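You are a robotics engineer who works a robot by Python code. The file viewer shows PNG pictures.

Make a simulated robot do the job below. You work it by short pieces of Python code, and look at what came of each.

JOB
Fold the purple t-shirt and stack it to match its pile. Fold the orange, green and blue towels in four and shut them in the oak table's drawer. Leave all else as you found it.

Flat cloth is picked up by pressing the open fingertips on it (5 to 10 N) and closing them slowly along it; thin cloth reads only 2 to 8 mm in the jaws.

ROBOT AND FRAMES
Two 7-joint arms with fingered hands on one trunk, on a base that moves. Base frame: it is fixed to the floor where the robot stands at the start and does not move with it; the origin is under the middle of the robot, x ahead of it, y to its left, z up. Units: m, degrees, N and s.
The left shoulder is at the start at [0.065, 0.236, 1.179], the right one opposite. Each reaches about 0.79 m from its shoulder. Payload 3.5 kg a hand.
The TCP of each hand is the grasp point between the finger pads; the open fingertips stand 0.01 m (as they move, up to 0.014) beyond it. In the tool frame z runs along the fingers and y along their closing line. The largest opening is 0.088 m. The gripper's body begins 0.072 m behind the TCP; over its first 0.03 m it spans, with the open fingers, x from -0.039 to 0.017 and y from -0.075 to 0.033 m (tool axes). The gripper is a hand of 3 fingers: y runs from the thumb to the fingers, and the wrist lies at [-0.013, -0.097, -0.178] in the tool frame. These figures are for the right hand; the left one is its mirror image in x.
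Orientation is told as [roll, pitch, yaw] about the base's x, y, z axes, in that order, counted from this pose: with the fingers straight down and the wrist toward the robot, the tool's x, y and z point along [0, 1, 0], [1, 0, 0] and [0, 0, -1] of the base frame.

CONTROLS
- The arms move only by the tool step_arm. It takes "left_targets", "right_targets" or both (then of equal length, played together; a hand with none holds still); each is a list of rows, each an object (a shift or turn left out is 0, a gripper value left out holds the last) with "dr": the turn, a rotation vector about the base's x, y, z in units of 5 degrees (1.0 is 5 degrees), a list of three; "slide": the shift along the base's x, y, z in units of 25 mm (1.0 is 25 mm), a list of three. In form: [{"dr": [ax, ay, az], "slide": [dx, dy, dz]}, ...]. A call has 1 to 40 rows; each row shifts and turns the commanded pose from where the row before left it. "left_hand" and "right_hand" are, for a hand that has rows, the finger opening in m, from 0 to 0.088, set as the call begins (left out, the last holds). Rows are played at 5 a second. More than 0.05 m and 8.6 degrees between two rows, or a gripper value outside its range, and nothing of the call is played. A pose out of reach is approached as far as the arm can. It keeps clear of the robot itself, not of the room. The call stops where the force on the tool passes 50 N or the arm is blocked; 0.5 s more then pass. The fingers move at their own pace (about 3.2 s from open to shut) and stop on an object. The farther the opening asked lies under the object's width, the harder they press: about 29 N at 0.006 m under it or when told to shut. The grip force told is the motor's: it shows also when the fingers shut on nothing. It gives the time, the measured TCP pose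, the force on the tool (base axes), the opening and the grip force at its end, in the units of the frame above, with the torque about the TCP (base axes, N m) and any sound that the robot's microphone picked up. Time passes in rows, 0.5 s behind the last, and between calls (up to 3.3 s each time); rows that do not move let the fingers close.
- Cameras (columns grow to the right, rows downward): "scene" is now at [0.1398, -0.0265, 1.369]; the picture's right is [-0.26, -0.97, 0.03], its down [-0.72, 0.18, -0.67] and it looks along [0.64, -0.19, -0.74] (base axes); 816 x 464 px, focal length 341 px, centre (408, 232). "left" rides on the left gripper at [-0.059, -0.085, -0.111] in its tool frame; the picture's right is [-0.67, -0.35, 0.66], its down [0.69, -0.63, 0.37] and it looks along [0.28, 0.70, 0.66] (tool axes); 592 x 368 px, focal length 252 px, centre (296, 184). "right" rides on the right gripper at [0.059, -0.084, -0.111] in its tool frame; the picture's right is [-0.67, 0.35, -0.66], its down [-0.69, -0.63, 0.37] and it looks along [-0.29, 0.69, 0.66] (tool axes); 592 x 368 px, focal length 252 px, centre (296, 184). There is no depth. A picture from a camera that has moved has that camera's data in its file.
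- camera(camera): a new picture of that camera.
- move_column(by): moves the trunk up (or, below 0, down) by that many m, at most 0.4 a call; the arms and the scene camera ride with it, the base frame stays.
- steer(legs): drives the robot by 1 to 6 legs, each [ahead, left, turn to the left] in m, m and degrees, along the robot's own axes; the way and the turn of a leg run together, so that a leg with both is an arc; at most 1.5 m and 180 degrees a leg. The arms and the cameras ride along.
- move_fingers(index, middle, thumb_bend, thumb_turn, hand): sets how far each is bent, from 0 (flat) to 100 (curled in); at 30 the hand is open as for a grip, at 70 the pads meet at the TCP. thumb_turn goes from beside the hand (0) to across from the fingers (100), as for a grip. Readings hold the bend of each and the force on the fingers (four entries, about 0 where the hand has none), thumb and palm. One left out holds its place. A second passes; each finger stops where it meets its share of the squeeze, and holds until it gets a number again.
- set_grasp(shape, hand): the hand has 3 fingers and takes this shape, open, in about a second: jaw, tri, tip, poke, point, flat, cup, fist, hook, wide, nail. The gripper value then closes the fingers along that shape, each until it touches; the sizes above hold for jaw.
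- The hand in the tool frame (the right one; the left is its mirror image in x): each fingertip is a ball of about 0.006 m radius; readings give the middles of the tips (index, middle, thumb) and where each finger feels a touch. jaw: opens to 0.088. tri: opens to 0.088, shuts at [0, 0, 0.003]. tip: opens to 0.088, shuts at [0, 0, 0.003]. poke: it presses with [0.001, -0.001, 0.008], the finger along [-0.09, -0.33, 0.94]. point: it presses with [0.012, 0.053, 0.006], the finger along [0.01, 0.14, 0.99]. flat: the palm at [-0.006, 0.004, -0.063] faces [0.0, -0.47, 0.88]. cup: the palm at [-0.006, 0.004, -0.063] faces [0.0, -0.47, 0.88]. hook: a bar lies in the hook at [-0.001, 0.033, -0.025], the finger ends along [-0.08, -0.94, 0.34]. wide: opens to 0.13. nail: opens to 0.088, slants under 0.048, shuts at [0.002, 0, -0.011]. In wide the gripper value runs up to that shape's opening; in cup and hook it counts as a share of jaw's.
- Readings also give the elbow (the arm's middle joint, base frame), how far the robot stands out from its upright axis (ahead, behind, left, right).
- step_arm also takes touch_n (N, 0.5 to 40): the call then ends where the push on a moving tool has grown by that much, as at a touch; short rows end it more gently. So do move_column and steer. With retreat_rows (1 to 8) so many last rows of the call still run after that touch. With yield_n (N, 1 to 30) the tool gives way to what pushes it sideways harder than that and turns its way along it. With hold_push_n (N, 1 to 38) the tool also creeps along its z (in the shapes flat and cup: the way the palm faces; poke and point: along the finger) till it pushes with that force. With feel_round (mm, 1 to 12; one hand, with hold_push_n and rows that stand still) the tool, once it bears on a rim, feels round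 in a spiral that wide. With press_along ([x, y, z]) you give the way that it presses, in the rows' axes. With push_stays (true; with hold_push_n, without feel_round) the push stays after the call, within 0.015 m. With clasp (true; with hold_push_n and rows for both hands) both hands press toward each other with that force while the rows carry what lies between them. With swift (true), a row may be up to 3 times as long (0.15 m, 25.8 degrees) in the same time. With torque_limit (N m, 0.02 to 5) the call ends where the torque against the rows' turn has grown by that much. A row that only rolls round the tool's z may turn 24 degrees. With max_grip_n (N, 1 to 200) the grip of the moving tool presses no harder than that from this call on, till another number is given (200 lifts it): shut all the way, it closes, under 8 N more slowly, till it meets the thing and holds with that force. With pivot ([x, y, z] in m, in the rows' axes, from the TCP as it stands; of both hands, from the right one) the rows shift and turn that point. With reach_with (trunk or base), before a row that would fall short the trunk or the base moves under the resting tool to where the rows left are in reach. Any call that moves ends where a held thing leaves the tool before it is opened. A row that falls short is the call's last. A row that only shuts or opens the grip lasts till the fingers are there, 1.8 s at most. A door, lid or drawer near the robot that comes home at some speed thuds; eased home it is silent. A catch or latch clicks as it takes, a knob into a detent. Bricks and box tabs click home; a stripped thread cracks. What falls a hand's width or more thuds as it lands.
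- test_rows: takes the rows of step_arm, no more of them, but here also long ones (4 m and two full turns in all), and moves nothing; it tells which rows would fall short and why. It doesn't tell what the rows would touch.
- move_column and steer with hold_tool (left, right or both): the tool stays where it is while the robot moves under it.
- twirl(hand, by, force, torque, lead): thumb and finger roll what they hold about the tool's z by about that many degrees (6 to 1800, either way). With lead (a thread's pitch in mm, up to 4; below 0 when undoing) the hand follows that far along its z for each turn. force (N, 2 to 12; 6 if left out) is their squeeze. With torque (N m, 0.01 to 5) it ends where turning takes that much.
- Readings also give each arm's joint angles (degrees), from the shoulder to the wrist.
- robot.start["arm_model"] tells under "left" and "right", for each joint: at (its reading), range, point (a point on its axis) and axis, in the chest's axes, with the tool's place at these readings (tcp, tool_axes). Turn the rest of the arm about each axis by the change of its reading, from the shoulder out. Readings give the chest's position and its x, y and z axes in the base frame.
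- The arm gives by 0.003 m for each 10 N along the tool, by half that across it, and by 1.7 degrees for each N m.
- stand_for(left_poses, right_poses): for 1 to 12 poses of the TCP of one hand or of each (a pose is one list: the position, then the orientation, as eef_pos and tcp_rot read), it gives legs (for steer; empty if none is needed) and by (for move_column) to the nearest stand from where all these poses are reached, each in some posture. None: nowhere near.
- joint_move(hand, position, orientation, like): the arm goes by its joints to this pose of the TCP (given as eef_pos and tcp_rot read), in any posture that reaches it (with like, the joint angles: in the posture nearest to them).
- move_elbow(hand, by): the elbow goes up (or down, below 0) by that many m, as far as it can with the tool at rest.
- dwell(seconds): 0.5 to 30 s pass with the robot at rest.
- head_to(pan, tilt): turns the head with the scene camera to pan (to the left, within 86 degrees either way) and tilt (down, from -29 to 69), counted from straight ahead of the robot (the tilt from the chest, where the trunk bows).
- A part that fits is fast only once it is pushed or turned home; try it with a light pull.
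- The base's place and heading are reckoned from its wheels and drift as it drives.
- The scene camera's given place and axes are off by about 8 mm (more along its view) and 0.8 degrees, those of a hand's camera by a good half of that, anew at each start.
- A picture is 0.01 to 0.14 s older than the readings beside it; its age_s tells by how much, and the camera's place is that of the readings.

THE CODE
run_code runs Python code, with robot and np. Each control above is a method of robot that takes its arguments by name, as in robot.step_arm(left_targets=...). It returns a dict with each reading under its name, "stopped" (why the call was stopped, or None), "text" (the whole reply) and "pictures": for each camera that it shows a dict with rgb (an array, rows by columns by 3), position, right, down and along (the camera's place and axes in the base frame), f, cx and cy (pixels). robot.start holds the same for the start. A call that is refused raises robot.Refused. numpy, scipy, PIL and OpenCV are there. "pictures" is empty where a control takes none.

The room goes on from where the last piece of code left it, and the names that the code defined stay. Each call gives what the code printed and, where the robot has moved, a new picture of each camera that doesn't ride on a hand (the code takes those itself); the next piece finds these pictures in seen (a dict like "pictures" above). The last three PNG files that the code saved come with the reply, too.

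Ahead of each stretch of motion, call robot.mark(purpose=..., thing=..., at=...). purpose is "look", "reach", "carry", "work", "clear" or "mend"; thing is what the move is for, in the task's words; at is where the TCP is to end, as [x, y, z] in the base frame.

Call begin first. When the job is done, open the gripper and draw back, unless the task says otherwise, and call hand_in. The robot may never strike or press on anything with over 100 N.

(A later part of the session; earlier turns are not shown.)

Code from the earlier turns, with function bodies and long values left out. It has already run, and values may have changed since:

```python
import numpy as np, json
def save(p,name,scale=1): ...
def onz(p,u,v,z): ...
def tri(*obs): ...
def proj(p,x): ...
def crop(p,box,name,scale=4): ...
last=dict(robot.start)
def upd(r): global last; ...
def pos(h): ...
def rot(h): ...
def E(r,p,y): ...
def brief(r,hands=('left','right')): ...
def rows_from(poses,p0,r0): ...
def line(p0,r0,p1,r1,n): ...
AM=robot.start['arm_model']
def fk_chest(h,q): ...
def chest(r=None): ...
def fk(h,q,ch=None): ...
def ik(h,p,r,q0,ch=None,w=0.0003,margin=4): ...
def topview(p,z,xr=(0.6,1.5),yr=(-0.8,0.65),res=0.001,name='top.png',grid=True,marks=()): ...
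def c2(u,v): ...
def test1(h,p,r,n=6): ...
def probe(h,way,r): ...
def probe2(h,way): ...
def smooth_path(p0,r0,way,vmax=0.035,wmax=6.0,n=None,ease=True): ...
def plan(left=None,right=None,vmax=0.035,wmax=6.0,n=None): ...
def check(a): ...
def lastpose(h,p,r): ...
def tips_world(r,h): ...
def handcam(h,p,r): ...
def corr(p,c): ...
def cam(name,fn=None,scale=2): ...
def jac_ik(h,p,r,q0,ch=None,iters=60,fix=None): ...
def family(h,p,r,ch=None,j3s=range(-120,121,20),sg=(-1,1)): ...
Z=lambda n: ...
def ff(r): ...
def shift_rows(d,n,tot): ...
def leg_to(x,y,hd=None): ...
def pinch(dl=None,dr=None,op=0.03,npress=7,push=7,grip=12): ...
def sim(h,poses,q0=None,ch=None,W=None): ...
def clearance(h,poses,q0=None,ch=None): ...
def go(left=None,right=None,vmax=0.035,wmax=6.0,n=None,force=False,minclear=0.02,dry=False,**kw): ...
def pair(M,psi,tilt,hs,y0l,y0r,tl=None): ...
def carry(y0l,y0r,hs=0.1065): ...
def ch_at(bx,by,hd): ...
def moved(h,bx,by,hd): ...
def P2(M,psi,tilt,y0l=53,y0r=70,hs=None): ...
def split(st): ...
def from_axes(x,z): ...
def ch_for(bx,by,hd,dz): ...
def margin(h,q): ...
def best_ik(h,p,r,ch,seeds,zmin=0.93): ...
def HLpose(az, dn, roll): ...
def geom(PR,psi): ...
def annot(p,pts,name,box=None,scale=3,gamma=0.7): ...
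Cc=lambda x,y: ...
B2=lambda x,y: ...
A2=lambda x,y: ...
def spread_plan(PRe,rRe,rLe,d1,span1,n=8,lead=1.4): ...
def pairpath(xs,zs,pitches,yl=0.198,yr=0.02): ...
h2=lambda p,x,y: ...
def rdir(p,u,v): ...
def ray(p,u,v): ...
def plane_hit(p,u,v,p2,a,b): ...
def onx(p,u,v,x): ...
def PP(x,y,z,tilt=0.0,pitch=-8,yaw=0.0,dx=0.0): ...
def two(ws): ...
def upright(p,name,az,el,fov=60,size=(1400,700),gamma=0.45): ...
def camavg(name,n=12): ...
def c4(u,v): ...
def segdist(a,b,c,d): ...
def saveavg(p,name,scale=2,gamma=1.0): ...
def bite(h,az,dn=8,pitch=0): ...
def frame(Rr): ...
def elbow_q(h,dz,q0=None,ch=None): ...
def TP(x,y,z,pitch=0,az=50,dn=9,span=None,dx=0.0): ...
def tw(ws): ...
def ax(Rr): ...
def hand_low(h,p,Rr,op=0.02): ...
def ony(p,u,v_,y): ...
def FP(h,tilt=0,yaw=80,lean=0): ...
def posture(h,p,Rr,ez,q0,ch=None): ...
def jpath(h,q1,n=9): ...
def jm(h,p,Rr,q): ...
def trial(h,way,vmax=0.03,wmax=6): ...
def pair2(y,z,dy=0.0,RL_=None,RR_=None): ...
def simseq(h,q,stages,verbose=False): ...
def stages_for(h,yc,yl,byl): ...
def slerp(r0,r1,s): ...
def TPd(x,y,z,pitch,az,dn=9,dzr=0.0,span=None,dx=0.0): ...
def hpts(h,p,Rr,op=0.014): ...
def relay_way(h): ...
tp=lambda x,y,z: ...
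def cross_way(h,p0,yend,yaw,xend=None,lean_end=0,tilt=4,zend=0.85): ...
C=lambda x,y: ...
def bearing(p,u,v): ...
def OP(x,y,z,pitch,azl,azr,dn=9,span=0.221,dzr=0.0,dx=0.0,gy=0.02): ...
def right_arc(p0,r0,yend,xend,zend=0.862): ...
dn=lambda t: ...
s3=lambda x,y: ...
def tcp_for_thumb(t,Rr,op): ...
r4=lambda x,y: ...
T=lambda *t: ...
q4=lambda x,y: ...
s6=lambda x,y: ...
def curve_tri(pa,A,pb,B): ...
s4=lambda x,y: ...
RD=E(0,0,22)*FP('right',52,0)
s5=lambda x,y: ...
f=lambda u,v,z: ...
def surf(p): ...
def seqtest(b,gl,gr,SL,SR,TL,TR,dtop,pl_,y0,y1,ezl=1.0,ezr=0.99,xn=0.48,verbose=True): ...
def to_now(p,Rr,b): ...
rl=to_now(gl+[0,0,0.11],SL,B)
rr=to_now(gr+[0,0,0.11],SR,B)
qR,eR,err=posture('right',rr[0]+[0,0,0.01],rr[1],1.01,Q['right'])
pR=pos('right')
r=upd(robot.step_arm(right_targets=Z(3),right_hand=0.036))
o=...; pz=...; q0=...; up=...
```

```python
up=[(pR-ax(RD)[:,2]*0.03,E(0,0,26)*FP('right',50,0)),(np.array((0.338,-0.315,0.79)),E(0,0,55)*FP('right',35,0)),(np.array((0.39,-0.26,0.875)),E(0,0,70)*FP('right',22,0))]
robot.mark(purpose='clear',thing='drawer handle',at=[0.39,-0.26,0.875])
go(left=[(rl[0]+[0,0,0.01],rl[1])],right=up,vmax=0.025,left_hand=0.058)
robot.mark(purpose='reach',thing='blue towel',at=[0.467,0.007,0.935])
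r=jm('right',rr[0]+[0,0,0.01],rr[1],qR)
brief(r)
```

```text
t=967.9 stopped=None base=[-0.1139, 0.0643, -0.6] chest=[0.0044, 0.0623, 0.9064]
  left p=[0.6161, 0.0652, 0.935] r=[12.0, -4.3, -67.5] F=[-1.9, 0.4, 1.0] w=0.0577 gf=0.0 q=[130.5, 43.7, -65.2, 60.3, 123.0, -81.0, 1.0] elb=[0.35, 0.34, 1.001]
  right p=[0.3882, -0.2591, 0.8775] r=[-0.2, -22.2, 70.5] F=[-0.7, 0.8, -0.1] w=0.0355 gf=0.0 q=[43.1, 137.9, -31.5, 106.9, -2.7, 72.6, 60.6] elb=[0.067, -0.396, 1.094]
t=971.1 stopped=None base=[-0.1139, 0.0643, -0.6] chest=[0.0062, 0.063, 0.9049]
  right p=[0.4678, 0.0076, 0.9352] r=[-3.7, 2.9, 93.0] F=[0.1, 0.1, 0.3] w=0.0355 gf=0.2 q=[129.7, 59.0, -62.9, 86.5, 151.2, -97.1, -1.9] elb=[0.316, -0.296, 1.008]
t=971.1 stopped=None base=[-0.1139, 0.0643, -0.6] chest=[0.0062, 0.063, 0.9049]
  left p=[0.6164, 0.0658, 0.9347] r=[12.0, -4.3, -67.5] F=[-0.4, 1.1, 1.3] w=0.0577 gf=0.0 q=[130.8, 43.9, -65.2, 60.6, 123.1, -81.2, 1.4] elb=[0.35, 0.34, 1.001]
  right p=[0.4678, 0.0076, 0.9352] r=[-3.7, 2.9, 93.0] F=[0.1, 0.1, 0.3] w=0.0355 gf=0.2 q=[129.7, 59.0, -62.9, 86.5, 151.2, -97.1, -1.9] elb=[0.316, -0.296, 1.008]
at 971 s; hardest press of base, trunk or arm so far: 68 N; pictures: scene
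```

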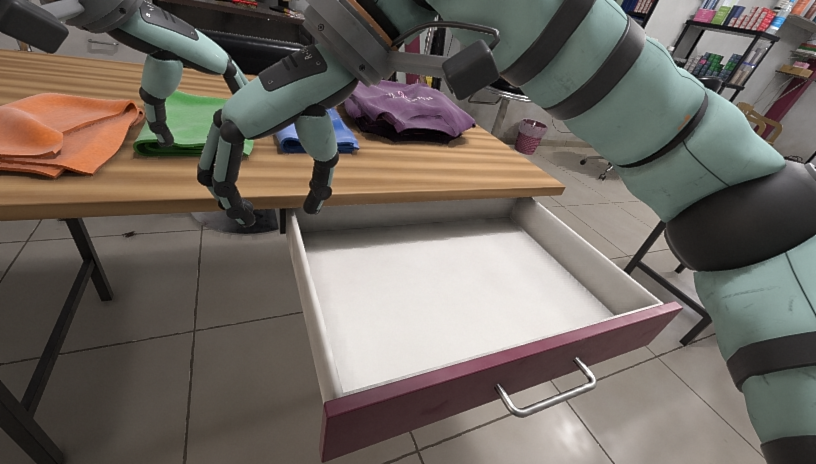

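```python
def legs_via(pts):
    x,y,h=last['robot x, y, heading'];out=[]
    for (x1,y1,h1) in pts:
        c,s=np.cos(np.radians(h)),np.sin(np.radians(h));dx,dy=x1-x,y1-y
        out.append([float(c*dx+s*dy),float(-s*dx+c*dy),float(h1-h)]);x,y,h=x1,y1,h1
    return out
robot.mark(purpose='reach',thing='blue towel',at=[0.90,-0.045,0.935])
upd(robot.head_to(pan=0,tilt=20))
L=legs_via([(0.10,0.21,-22),(0.38,0.225,-22)]);print(L)
r=upd(robot.steer(legs=L));brief(r)
p=camavg('scene',4);saveavg(p,'s0.png')
pl=camavg('left',3);pr=camavg('right',3);saveavg(pl,'l.png');saveavg(pr,'r.png')
```

```text
[[0.21236253278154604, 0.1479319257990201, -21.4], [0.2539923803774618, 0.1187976039749572, 0.0]]
t=985.9 stopped=None base=[0.3922, 0.1837, -21.5] chest=[0.5027, 0.1419, 0.9049]
  left p=[1.0749, -0.0708, 0.9346] r=[12.0, -4.3, -88.1] F=[-0.4, 0.9, 0.7] w=0.0577 gf=0.0 q=[130.8, 43.9, -65.2, 60.5, 123.1, -81.2, 1.3] elb=[0.922, 0.28, 1.001]
  right p=[0.9149, -0.0726, 0.9349] r=[-3.6, 2.9, 72.3] F=[0.6, -0.2, 0.8] w=0.0355 gf=0.0 q=[129.6, 59.0, -62.9, 86.6, 151.1, -97.0, -1.8] elb=[0.666, -0.304, 1.007]
at 986 s; hardest press of base, trunk or arm so far: 68 N; pictures: scene, s0.png, l.png, r.png
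```

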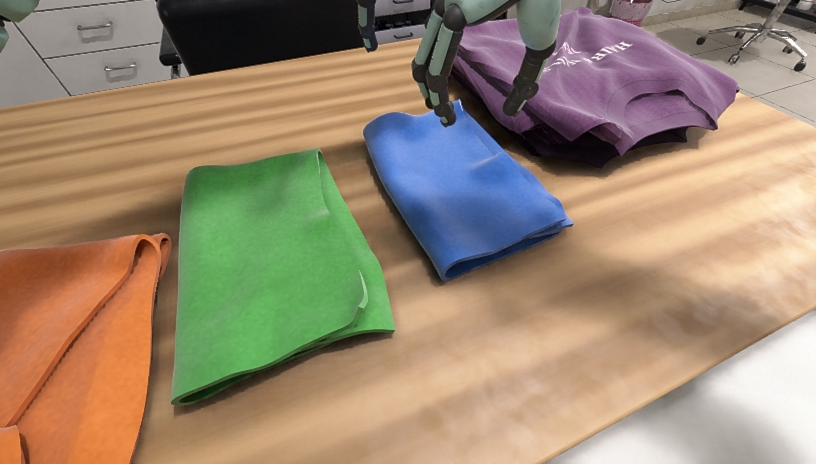

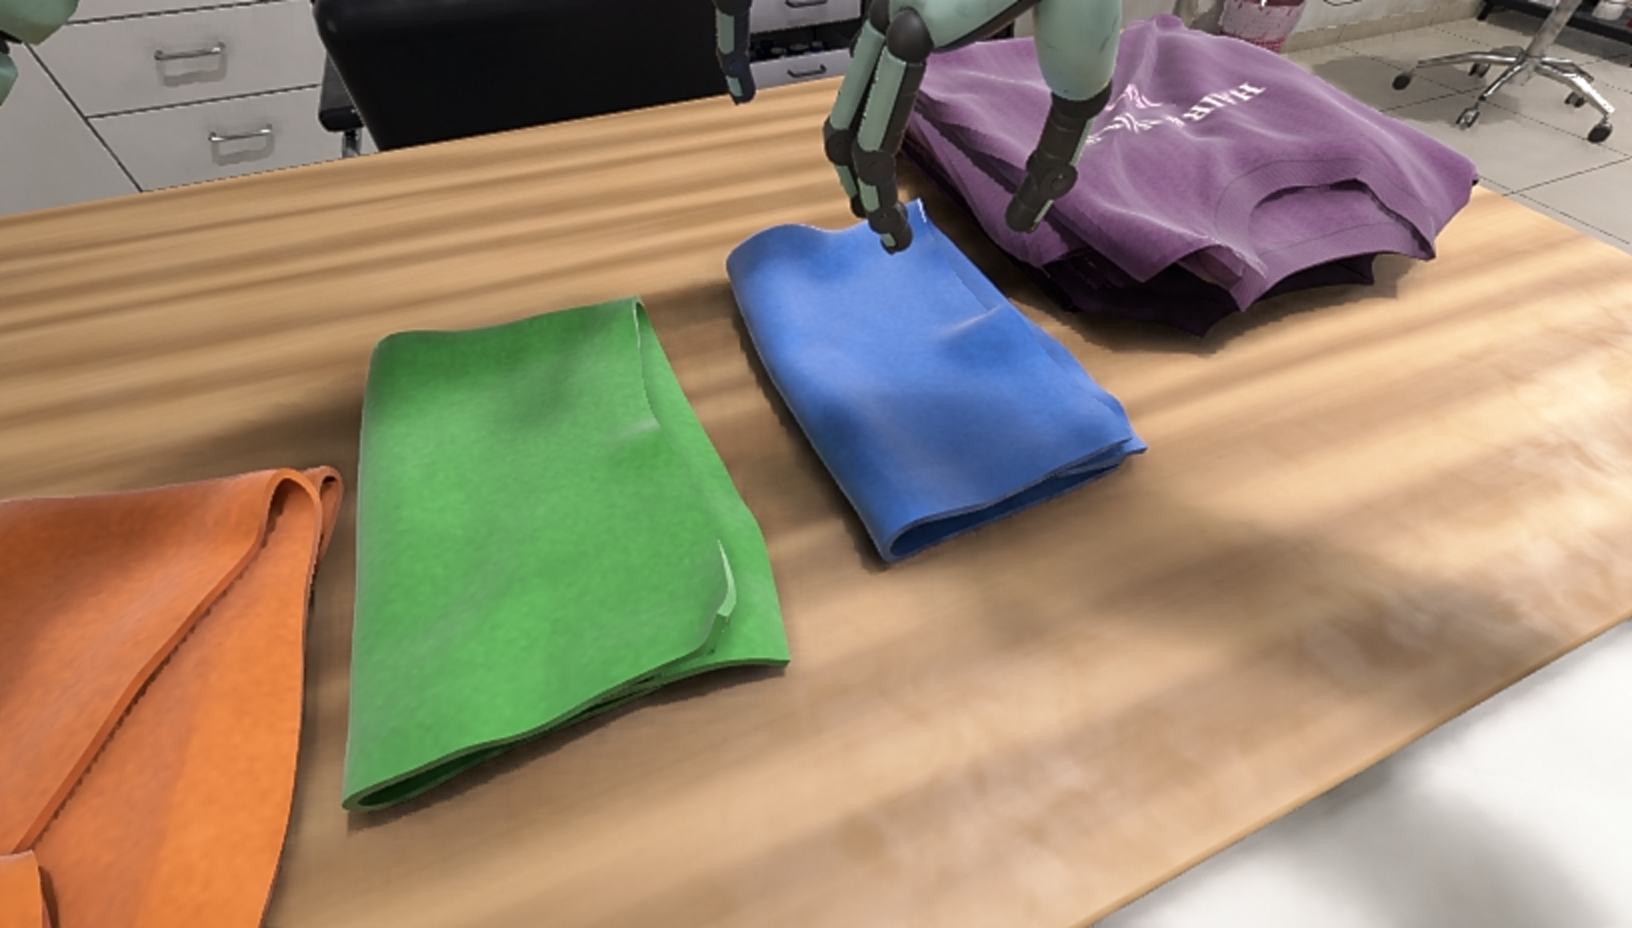

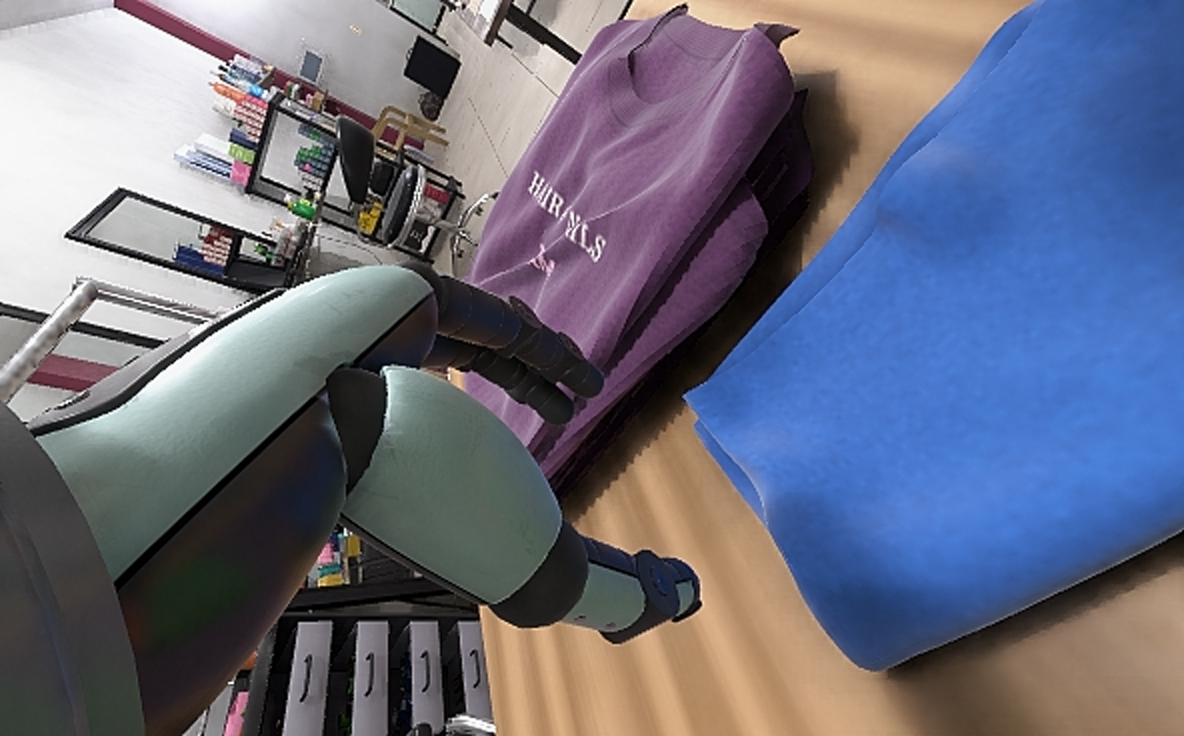

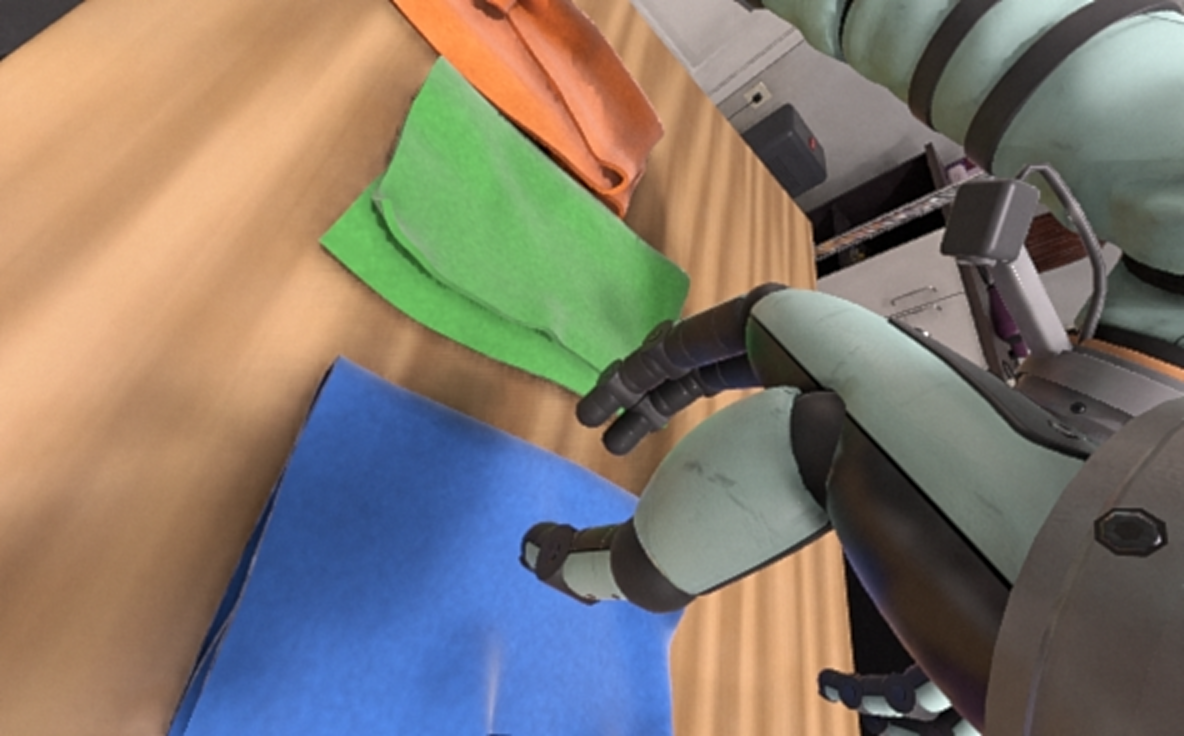

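```python
print(r['text'][-900:])
topview(p,0.82,(0.72,1.2),(-0.28,0.3),0.0006,'t0.png')
def H(x,y): return (x/2,y/2)
for nm,a,b,c in [('near spine',(p,H(886,548)),(pr,H(339,357)),None),('far right',(p,H(918,201)),(pl,H(684,398)),None)]:
    print(nm,a[1],b[1]); print(onz(a[0],*a[1],0.815),onz(b[0],*b[1],0.815),onz(a[0],*a[1],0.825),onz(b[0],*b[1],0.825))
for z in (0.812,0.82,0.83):
    print(z,[onz(p,*H(*x),z).round(3) for x in [(880,548),(830,470),(780,390),(745,320),(727,265)]])
    print(z,[onz(pl,*H(*x),z).round(3) for x in [(875,670),(1000,618),(1180,533)]])
    print(z,[onz(pr,*H(*x),z).round(3) for x in [(339,357),(480,422),(630,495)]])
```

```text
ight_eef_pos: [0.9149, -0.0726, 0.9349]
right_tcp_rot: [-3.6, 2.9, 72.3]
right_ft_force: [0.6, -0.2, 0.8]
right_wrist_torque: [-0.07, 0.13, 0.05]
right_grip_width: 0.0355
right_finger_force: 0.0
right_shape: jaw
right_bend: [54.0, 54.0, 52.0, 100.0]
right_finger forces: [0.0, 0.0, 0.0, 0.1, 0.0, 0.0]
right_fingertips: [[0.0047, 0.0237, 0.0031], [-0.0089, 0.0238, 0.0033], [-0.0002, -0.0241, 0.0015]]
right_joint angles: [129.6, 59.0, -62.9, 86.6, 151.1, -97.0, -1.8]
right_elbow: [0.666, -0.304, 1.007]
the trunk leant on something, up to 6 N
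trunk travel left (down, up): [-0.017, 0.438]
robot x, y, heading: [0.3922, 0.1837, -21.5]
stands out: [0.76, 0.26, 0.35, 0.43]
chest position: [0.5027, 0.1419, 0.9049]
chest axes: [[0.8151, -0.3174, -0.4846], [0.3629, 0.9318, 0.0001], [0.4515, -0.1759, 0.8748]]
head pan, tilt: [0.0, 19.9]
hardest press of base, trunk or arm so far: 68 N
stops so far: 2
near spine (443.0, 274.0) (169.5, 178.5)
[ 0.85639464 -0.0258458   0.815     ] [ 0.8569612  -0.01893071  0.815     ] [ 0.85049457 -0.02231611  0.825     ] [ 0.85553691 -0.02345537  0.825     ]
far right (459.0, 100.5) (342.0, 199.0)
[ 1.12904052 -0.17783499  0.815     ] [ 1.10871535 -0.17542985  0.815     ] [ 1.11238983 -0.16831227  0.825     ] [ 1.10316906 -0.1662942   0.825     ]
0.812 [array([ 0.859, -0.024,  0.812]), array([ 0.91 , -0.02 ,  0.812]), array([ 0.974, -0.016,  0.812]), array([ 1.042, -0.017,  0.812]), array([ 1.103, -0.023,  0.812])]
0.812 [array([ 1.099, -0.02 ,  0.812]), array([ 1.052, -0.015,  0.812]), array([ 1.   , -0.012,  0.812])]
0.812 [array([ 0.857, -0.018,  0.812]), array([ 0.935, -0.015,  0.812]), array([ 1.056, -0.013,  0.812])]
0.82 [array([ 0.854, -0.022,  0.82 ]), array([ 0.904, -0.018,  0.82 ]), array([ 0.966, -0.014,  0.82 ]), array([ 1.031, -0.014,  0.82 ]), array([ 1.091, -0.02 ,  0.82 ])]
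0.82 [array([ 1.095, -0.019,  0.82 ]), array([ 1.05 , -0.014,  0.82 ]), array([ 1.   , -0.011,  0.82 ])]
0.82 [array([ 0.856, -0.021,  0.82 ]), array([ 0.931, -0.018,  0.82 ]), array([ 1.048, -0.017,  0.82 ])]
0.83 [array([ 0.848, -0.018,  0.83 ]), array([ 0.896, -0.015,  0.83 ]), array([ 0.955, -0.011,  0.83 ]), array([ 1.018, -0.011,  0.83 ]), array([ 1.076, -0.017,  0.83 ])]
0.83 [array([ 1.09 , -0.017,  0.83 ]), array([ 1.047, -0.013,  0.83 ]), array([ 1.  , -0.01,  0.83])]
0.83 [array([ 0.855, -0.026,  0.83 ]), array([ 0.927, -0.023,  0.83 ]), array([ 1.038, -0.021,  0.83 ])]
at 986 s; hardest press of base, trunk or arm so far: 68 N; pictures: t0.png
```

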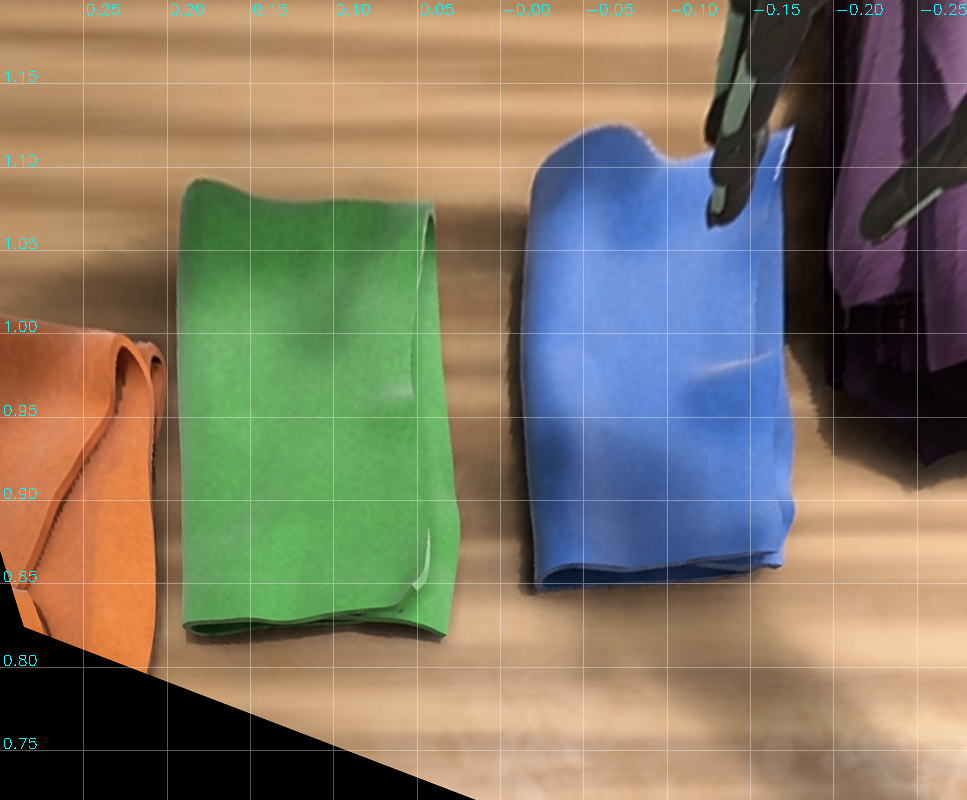

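```python
robot.mark(purpose='look',thing='drawer',at=[0.915,-0.073,0.935])
r=upd(robot.head_to(pan=-75,tilt=45));print([l for l in r['text'].split('\n') if 'lean' in l])
pd_=camavg('scene',3);saveavg(pd_,'s1.png')
topview(pd_,0.771,(0.2,0.9),(-0.7,0.2),0.001,'t1.png')
```

```text
[]
at 988 s; hardest press of base, trunk or arm so far: 68 N; pictures: scene, s1.png, t1.png
```

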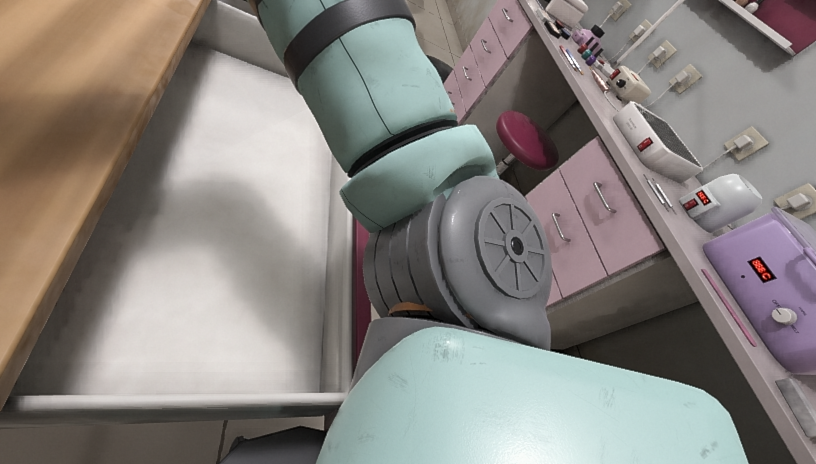

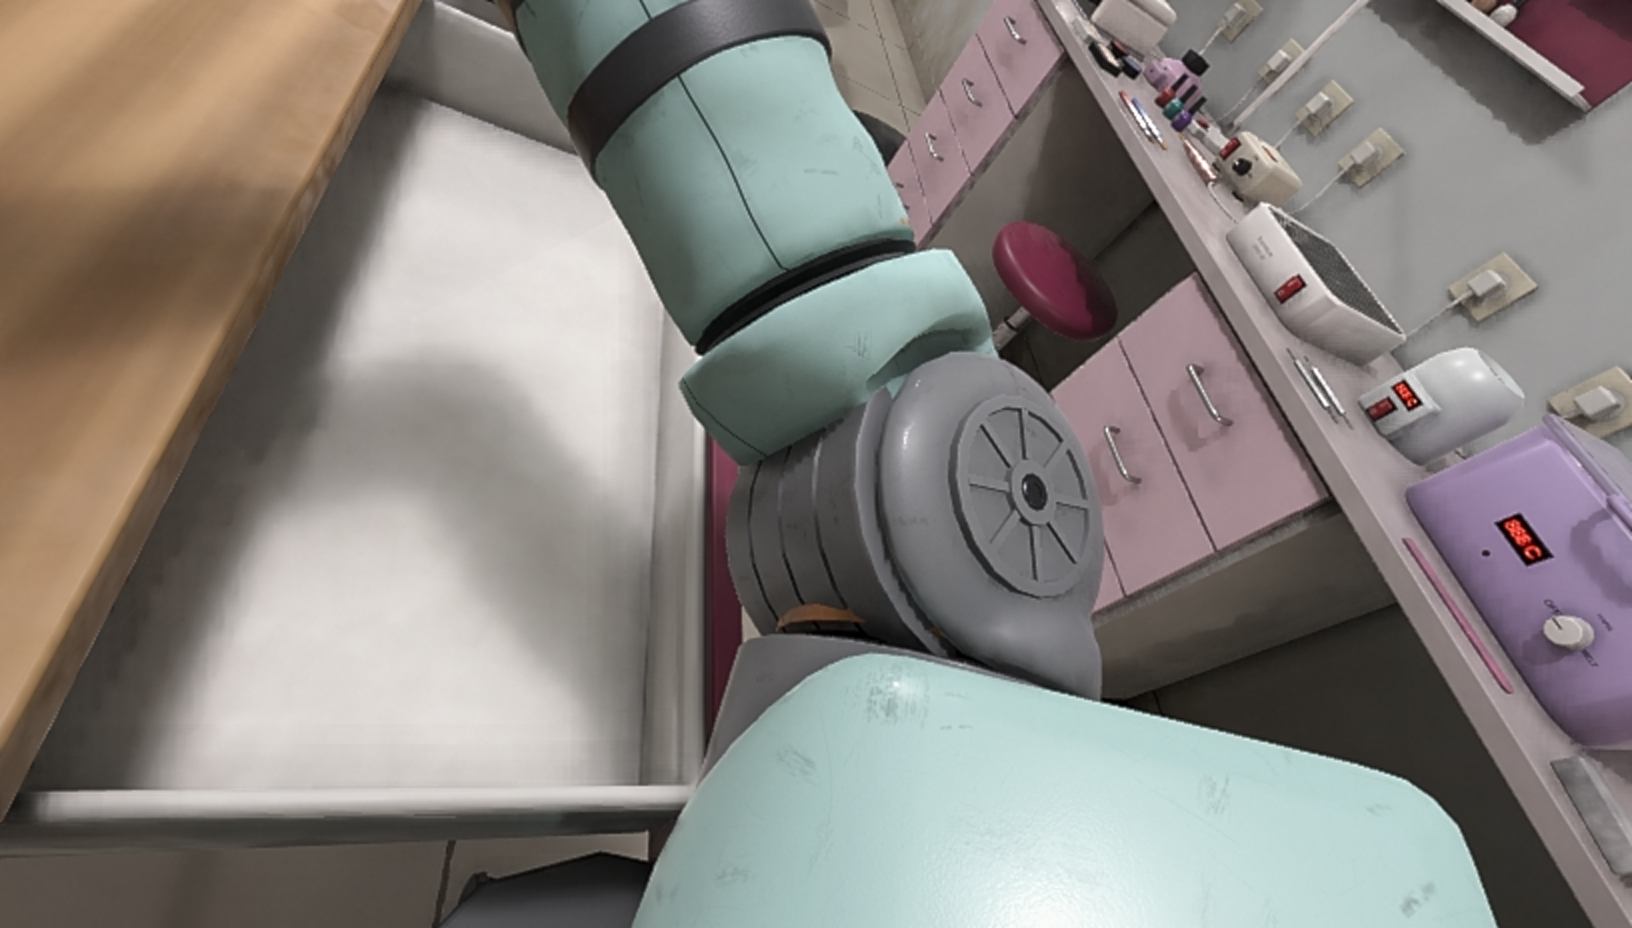

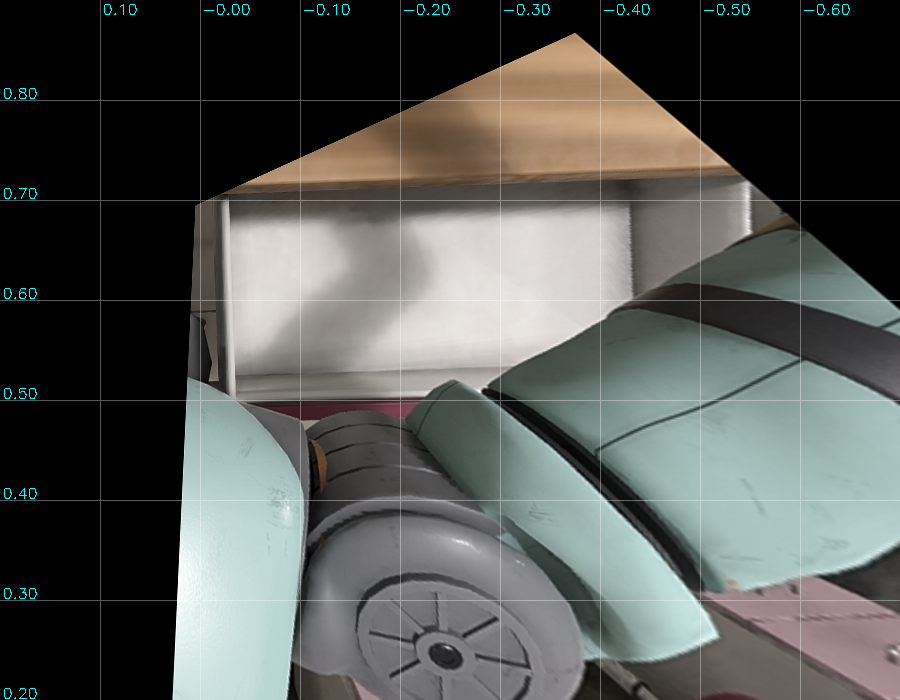

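```python
bx,by,bh=last['robot x, y, heading']
def rel(P): return (E(0,0,-bh).apply(np.array(P)-[bx,by,0])).round(3)
for z in (0.62,0.664,0.70):
    print(z,[(onz(pd_,*H(*x),z).round(3),rel(onz(pd_,*H(*x),z))) for x in [(600,853),(648,863),(480,877),(440,925)]])
print('panel top',[onz(pd_,*H(*x),0.771).round(3) for x in [(708,450),(705,740),(742,620)]])
print('left wall top',[onz(pd_,*H(*x),0.76).round(3) for x in [(60,795),(680,790),(60,815),(680,805)]])
print('left wall bottom',[onz(pd_,*H(*x),0.68).round(3) for x in [(10,855),(645,833)]])
print('panel inner edge', [onz(pd_,*H(*x),0.677).round(3) for x in [(650,830),(648,860)]])
annot(pd_,[],'s1.png',box=(180,340,420,464),scale=6,gamma=0.5)
```

```text
0.62 [(array([ 0.504, -0.027,  0.62 ]), array([ 0.181, -0.155,  0.62 ])), (array([ 0.476, -0.022,  0.62 ]), array([ 0.153, -0.161,  0.62 ])), (array([ 0.565, -0.017,  0.62 ]), array([ 0.234, -0.123,  0.62 ])), (array([0.579, 0.003, 0.62 ]), array([ 0.24 , -0.099,  0.62 ]))]
0.664 [(array([ 0.514, -0.023,  0.664]), array([ 0.189, -0.147,  0.664])), (array([ 0.488, -0.018,  0.664]), array([ 0.163, -0.152,  0.664])), (array([ 0.569, -0.013,  0.664]), array([ 0.236, -0.118,  0.664])), (array([0.581, 0.005, 0.664]), array([ 0.242, -0.097,  0.664]))]
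0.7 [(array([ 0.522, -0.019,  0.7  ]), array([ 0.195, -0.141,  0.7  ])), (array([ 0.499, -0.014,  0.7  ]), array([ 0.172, -0.145,  0.7  ])), (array([ 0.572, -0.01 ,  0.7  ]), array([ 0.238, -0.114,  0.7  ])), (array([0.583, 0.006, 0.7  ]), array([ 0.243, -0.095,  0.7  ]))]
panel top [array([ 0.501, -0.21 ,  0.771]), array([ 0.498, -0.054,  0.771]), array([ 0.48 , -0.112,  0.771])]
left wall top [array([ 0.7  , -0.029,  0.76 ]), array([ 0.504, -0.036,  0.76 ]), array([ 0.698, -0.024,  0.76 ]), array([ 0.504, -0.03 ,  0.76 ])]
left wall bottom [array([ 0.73 , -0.022,  0.68 ]), array([ 0.496, -0.03 ,  0.68 ])]
panel inner edge [array([ 0.492, -0.031,  0.677]), array([ 0.492, -0.018,  0.677])]
at 988 s; hardest press of base, trunk or arm so far: 68 N; pictures: s1.png
```

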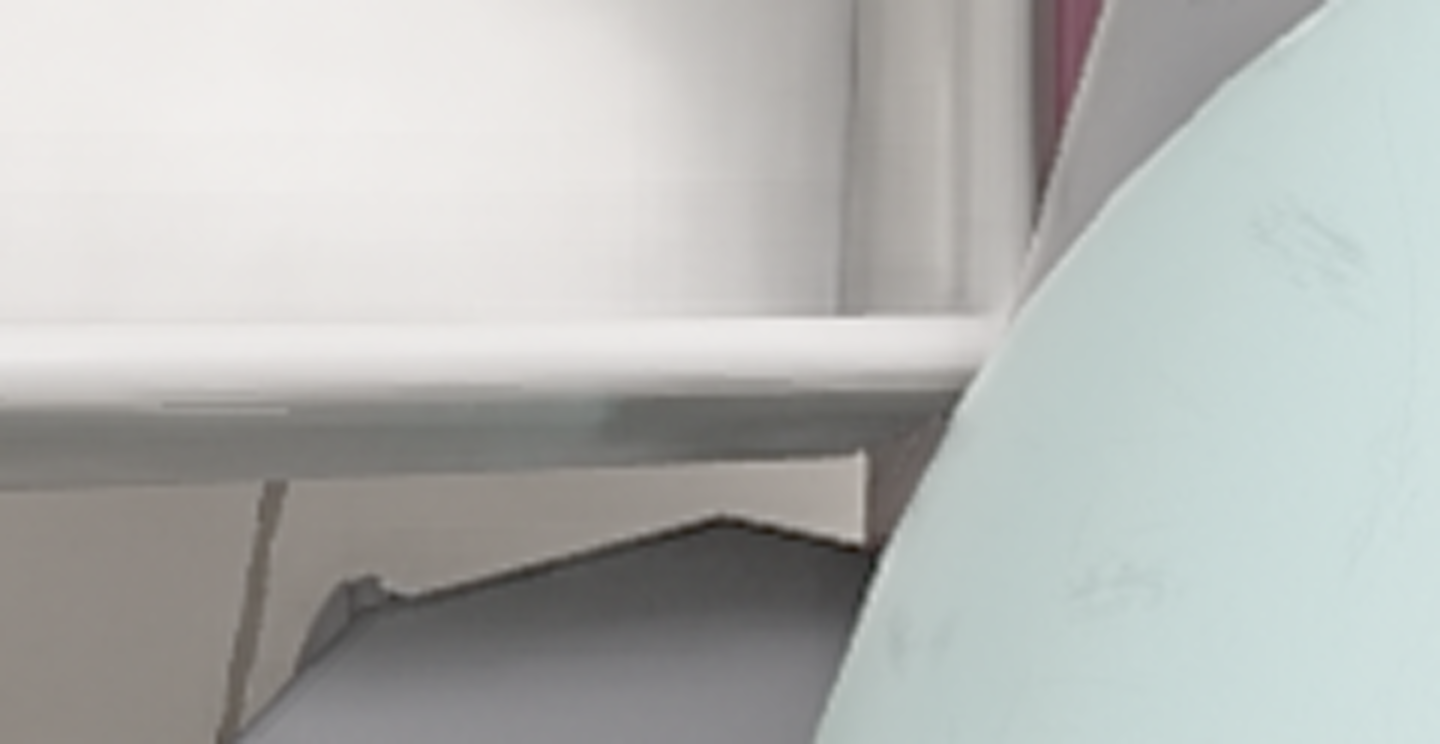

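```python
robot.mark(purpose='mend',thing='drawer',at=[0.912,-0.028,0.935])
r=upd(robot.steer(legs=[leg_to(0.388,0.229)]));brief(r);print([l for l in r['text'].split('\n') if 'lean' in l])
pd_=camavg('scene',3);saveavg(pd_,'s1.png')
topview(pd_,0.771,(0.2,0.9),(-0.7,0.2),0.001,'t1.png')
for yw,yy in ((50,-0.30),(30,-0.32),(10,-0.35),(45,-0.36),(60,-0.3)):
    Rr=FP('right',0,yw,0)
    way=[(np.array([0.66,yy+0.10,0.90]),FP('right',2,(yw+72)/2,0)),(np.array([0.56,yy,0.83]),Rr),(np.array([0.55,yy,0.745]),Rr),(np.array([0.425,yy,0.745]),Rr)]
    pz=smooth_path(pos('right'),rot('right'),way,0.03,6);m,who,o=clearance('right',pz)
    print(yw,yy,round(m,3),o[-1][0].round(0),o[-1][1].round(3),round(max(x[3] for x in o),4),trial('right',way))
```

```text
t=989.1 stopped=None base=[0.3846, 0.2301, -21.2] chest=[0.4977, 0.1882, 0.9053]
  left p=[1.0698, -0.0238, 0.9361] r=[12.1, -4.4, -88.1] F=[0.1, 1.4, -0.2] w=0.0577 gf=0.1 q=[130.8, 44.0, -65.2, 60.7, 123.1, -81.1, 1.4] elb=[0.918, 0.326, 1.001]
  right p=[0.9097, -0.0257, 0.9363] r=[-3.8, 2.9, 72.3] F=[1.0, -1.0, 0.3] w=0.0355 gf=0.0 q=[129.6, 59.1, -62.9, 86.7, 151.1, -96.9, -1.8] elb=[0.662, -0.259, 1.008]
[]
50 -0.3 0.083 [ -55.   52.   75.  120.  164. -105.  -56.] [ 0.167 -0.18   0.929] 0.0143 right hand would fall short: row 10, 11, 12, 13, 14, 15 (row 10: joint 5 at its end (1 is at the shoulder); short by 0.024 m and 1.0 degrees; another posture of the arm reaches the last pose; with reach_with the robot looks for a 
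30 -0.32 0.074 [  95.  147. -103.  112.  164.  -80.  -65.] [ 0.267 -0.233  1.027] 0.0598 right hand would fall short: row 14, 19, 20, 21, 22, 23, 24, 25, 26, 27, 28 (row 14: joint 1, 5 at its end (1 is at the shoulder); short by 0.02 m and 2.0 degrees; another posture of the arm reaches the last pose; with reach_with 
10 -0.35 0.078 [  90.  147. -104.  105.  164.  -72.  -61.] [ 0.272 -0.231  1.037] 0.0598 every row is in reach
45 -0.36 0.065 [ -46.   57.   74.  106.  164. -113.  -50.] [ 0.185 -0.212  0.9  ] 0.0133 right hand would fall short: row 10, 11, 12, 13, 14, 15, 16 (row 10: joint 5 at its end (1 is at the shoulder); short by 0.025 m and 1.0 degrees; another posture of the arm reaches the last pose; with reach_with the robot looks fo
60 -0.3 0.071 [ -63.   57.   75.  120.  164. -102.  -68.] [ 0.179 -0.191  0.964] 0.0212 right hand would fall short: row 9, 10, 11, 12, 13, 14, 15, 16 (row 9: joint 5 at its end (1 is at the shoulder); short by 0.012 m and 0.0 degrees; another posture of the arm reaches the last pose; with reach_with the robot looks
at 989 s; hardest press of base, trunk or arm so far: 68 N; pictures: scene, s1.png, t1.png
```

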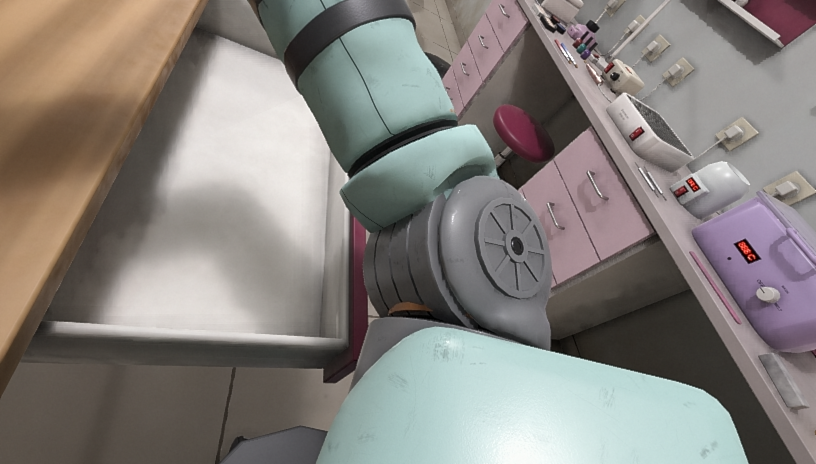

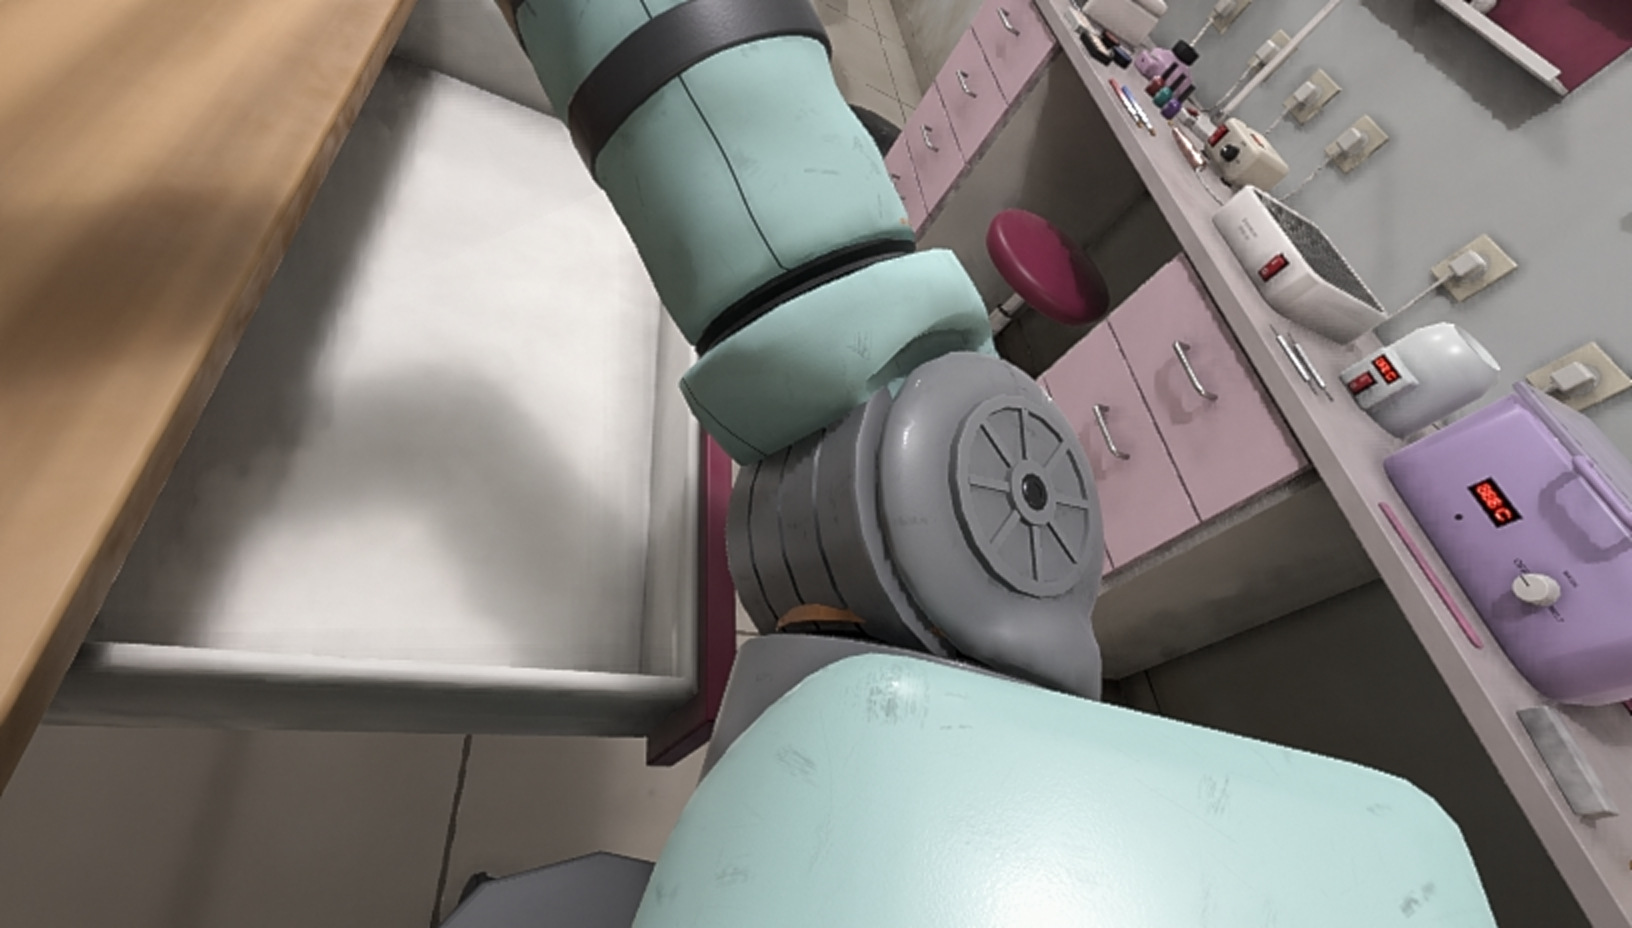

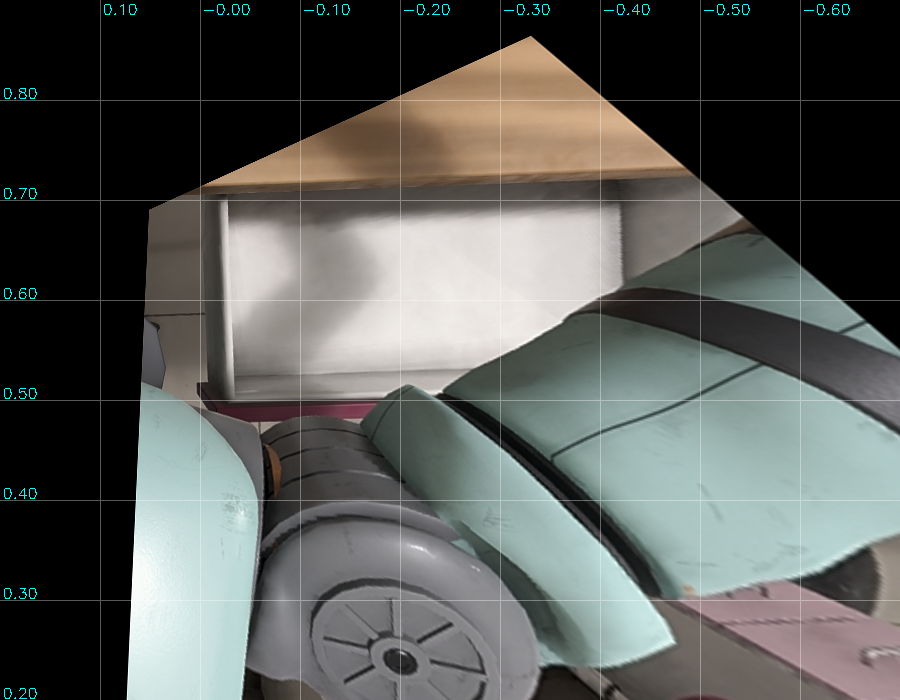

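```python
lo,hi=np.array(AM['right']['range']).T
res=[]
for yy in (-0.36,-0.42,-0.48):
  for yw in (-70,-50,-30,-10):
    for lean in (0,15):
      for rx in (0,-12):
        Rr=E(rx,0,0)*FP('right',0,yw,lean)
        way=[(np.array([0.78,-0.28,0.94]),slerp(rot('right'),Rr,0.45)),(np.array([0.60,yy,0.87]),slerp(rot('right'),Rr,0.9)),(np.array([0.555,yy,0.75]),Rr),(np.array([0.425,yy,0.745]),Rr)]
        pz=smooth_path(pos('right'),rot('right'),way,0.035,7);m,who,o=clearance('right',pz)
        Q=np.array([x[0] for x in o]);mg=min((Q-lo).min(),(hi-Q).min())
        res.append((round(float(mg)),round(float(m),3),yy,yw,lean,rx,o[-1][0].round(0),o[-1][1].round(3),round(float(max(x[3] for x in o)),4)))
res.sort(key=lambda x:-x[0])
for x in res[:14]: print(x)
```

```text
(0, 0.052, -0.36, -70, 0, 0, array([ 75., 147., -88., 144.,  71., -67., 113.]), array([ 0.302, -0.228,  1.074]), 0.0787)
(0, 0.019, -0.36, -70, 0, -12, array([ 53., 147., -90., 144.,  28., -52., 145.]), array([ 0.35 , -0.23 ,  1.104]), 0.0873)
(0, -0.005, -0.36, -70, 15, 0, array([  57.,  147., -111.,  144.,  -13.,  -58.,  172.]), array([ 0.331, -0.227,  1.097]), 0.0825)
(0, -0.026, -0.36, -70, 15, -12, array([  68.,  147., -129.,  144.,  -26.,  -76.,  172.]), array([ 0.3  , -0.222,  1.078]), 0.0698)
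(0, 0.063, -0.36, -50, 0, 0, array([ 76., 147., -90., 132.,  89., -43.,  61.]), array([ 0.3  , -0.228,  1.071]), 0.0969)
(0, -0.002, -0.36, -50, 0, -12, array([  48.,  147., -111.,  144.,  -34.,  -59.,  172.]), array([ 0.352, -0.229,  1.107]), 0.0884)
(0, -0.012, -0.36, -50, 15, 0, array([  58.,  147., -119.,  144.,  -36.,  -61.,  172.]), array([ 0.326, -0.225,  1.095]), 0.0747)
(0, -0.023, -0.36, -50, 15, -12, array([  64.,  147., -130.,  144.,  -41.,  -75.,  172.]), array([ 0.308, -0.222,  1.085]), 0.0573)
(0, 0.061, -0.36, -30, 0, 0, array([  74.,  147., -101.,  112.,  164.,  -38.,  -41.]), array([ 0.3  , -0.228,  1.072]), 0.0815)
(0, 0.008, -0.36, -30, 0, -12, array([  37.,  147., -111.,  144.,  -48.,  -68.,  172.]), array([ 0.381, -0.233,  1.115]), 0.0963)
(0, 0.018, -0.36, -30, 15, 0, array([-17., 147., -90., 131.,  53., 120., -19.]), array([ 0.514, -0.277,  1.07 ]), 0.0581)
(0, -0.007, -0.36, -30, 15, -12, array([  49.,  147., -124.,  144.,  -54.,  -78.,  172.]), array([ 0.344, -0.226,  1.105]), 0.0555)
(0, 0.073, -0.36, -10, 0, 0, array([  86.,  147., -104.,  106.,  164.,  -59.,  -50.]), array([ 0.278, -0.23 ,  1.046]), 0.0678)
(0, 0.059, -0.36, -10, 0, -12, array([  72.,  147., -101.,  114.,  164.,  -37.,  -69.]), array([ 0.303, -0.228,  1.075]), 0.0863)
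at 989 s; hardest press of base, trunk or arm so far: 68 N; pictures: none, as the robot has not moved
```

```python
bx,by,bh=last['robot x, y, heading'];q0=np.array(last['right_joint angles'])
res=[]
for b in (0.0,0.05,0.10,0.15,0.2):
  ch=ch_for(b,by,bh,-0.052);p0=pos('right')+[b-bx,0,0];best=[]
  for yy in (-0.09,-0.15,-0.22):
    for yw in (10,30,50,70):
      for tilt in (0,-12):
        Rr=FP('right',tilt,yw,0)
        way=[(np.array([0.565,yy,0.85]),Rr),(np.array([0.555,yy,0.75]),Rr),(np.array([0.425,yy,0.745]),Rr)]
        pz=smooth_path(p0,rot('right'),way,0.035,7);m,who,o=clearance('right',pz,q0,ch)
        Q=np.array([x[0] for x in o]);mg=min((Q-lo).min(),(hi-Q).min())
        best.append((round(float(mg)),round(float(m),3),b,yy,yw,tilt,o[-1][0].round(0),o[-1][1].round(3),round(float(max(x[3] for x in o)),4)))
  best.sort(key=lambda x:-x[0])
  for x in best[:3]: print(x)
```

```text
(16, 0.098, 0.0, -0.09, 50, 0, array([ 98.,  86., -66., 126., 118., -58.,   5.]), array([ 0.141, -0.342,  0.94 ]), 0.0)
(16, 0.1, 0.0, -0.22, 10, 0, array([103., 102., -78., 125., 100., -51.,  35.]), array([ 0.065, -0.342,  0.973]), 0.0)
(15, 0.115, 0.0, -0.15, 10, -12, array([117.,  90., -86., 125., 107., -68.,  53.]), array([ 0.133, -0.336,  0.98 ]), 0.0002)
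(15, 0.1, 0.05, -0.22, 30, 0, array([ 92., 111., -69., 126., 126., -48.,  -7.]), array([ 0.072, -0.334,  0.984]), 0.0)
(14, 0.112, 0.05, -0.15, 30, -12, array([106.,  99., -75., 129., 122., -64.,  21.]), array([ 0.134, -0.342,  0.972]), 0.0002)
(14, 0.1, 0.05, -0.15, 50, 0, array([ 90., 102., -62., 128., 131., -55., -15.]), array([ 0.111, -0.344,  0.964]), 0.0)
(13, 0.112, 0.1, -0.22, 30, -12, array([ 99., 114., -75., 127., 134., -63.,  -1.]), array([ 0.108, -0.329,  0.99 ]), 0.0)
(12, 0.1, 0.1, -0.22, 50, 0, array([ 84., 117., -65., 125., 150., -56., -42.]), array([ 0.096, -0.322,  1.   ]), 0.0001)
(11, 0.1, 0.1, -0.22, 30, 0, array([ 92., 122., -74., 133., 131., -44., -16.]), array([ 0.074, -0.313,  1.005]), 0.0001)
(10, 0.112, 0.15, -0.22, 30, -12, array([100., 125., -79., 134., 137., -61.,  -8.]), array([ 0.108, -0.307,  1.003]), 0.0001)
(9, 0.1, 0.15, -0.22, 50, 0, array([ 87., 128., -73., 132., 155., -55., -51.]), array([ 0.102, -0.296,  1.021]), 0.0001)
(5, 0.107, 0.15, -0.15, 50, -12, array([ 95., 117., -70., 139., 143., -63., -16.]), array([ 0.146, -0.324,  0.996]), 0.0)
(6, 0.1, 0.2, -0.22, 50, 0, array([ 93., 138., -83., 136., 158., -58., -58.]), array([ 0.108, -0.264,  1.027]), 0.0003)
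(4, 0.112, 0.2, -0.22, 30, -12, array([103., 136., -85., 140., 140., -62., -15.]), array([ 0.108, -0.275,  1.008]), 0.0002)
(1, 0.1, 0.2, -0.22, 30, 0, array([102., 144., -90., 143., 142., -48., -35.]), array([ 0.077, -0.245,  1.012]), 0.0003)
at 989 s; hardest press of base, trunk or arm so far: 68 N; pictures: none, as the robot has not moved
```

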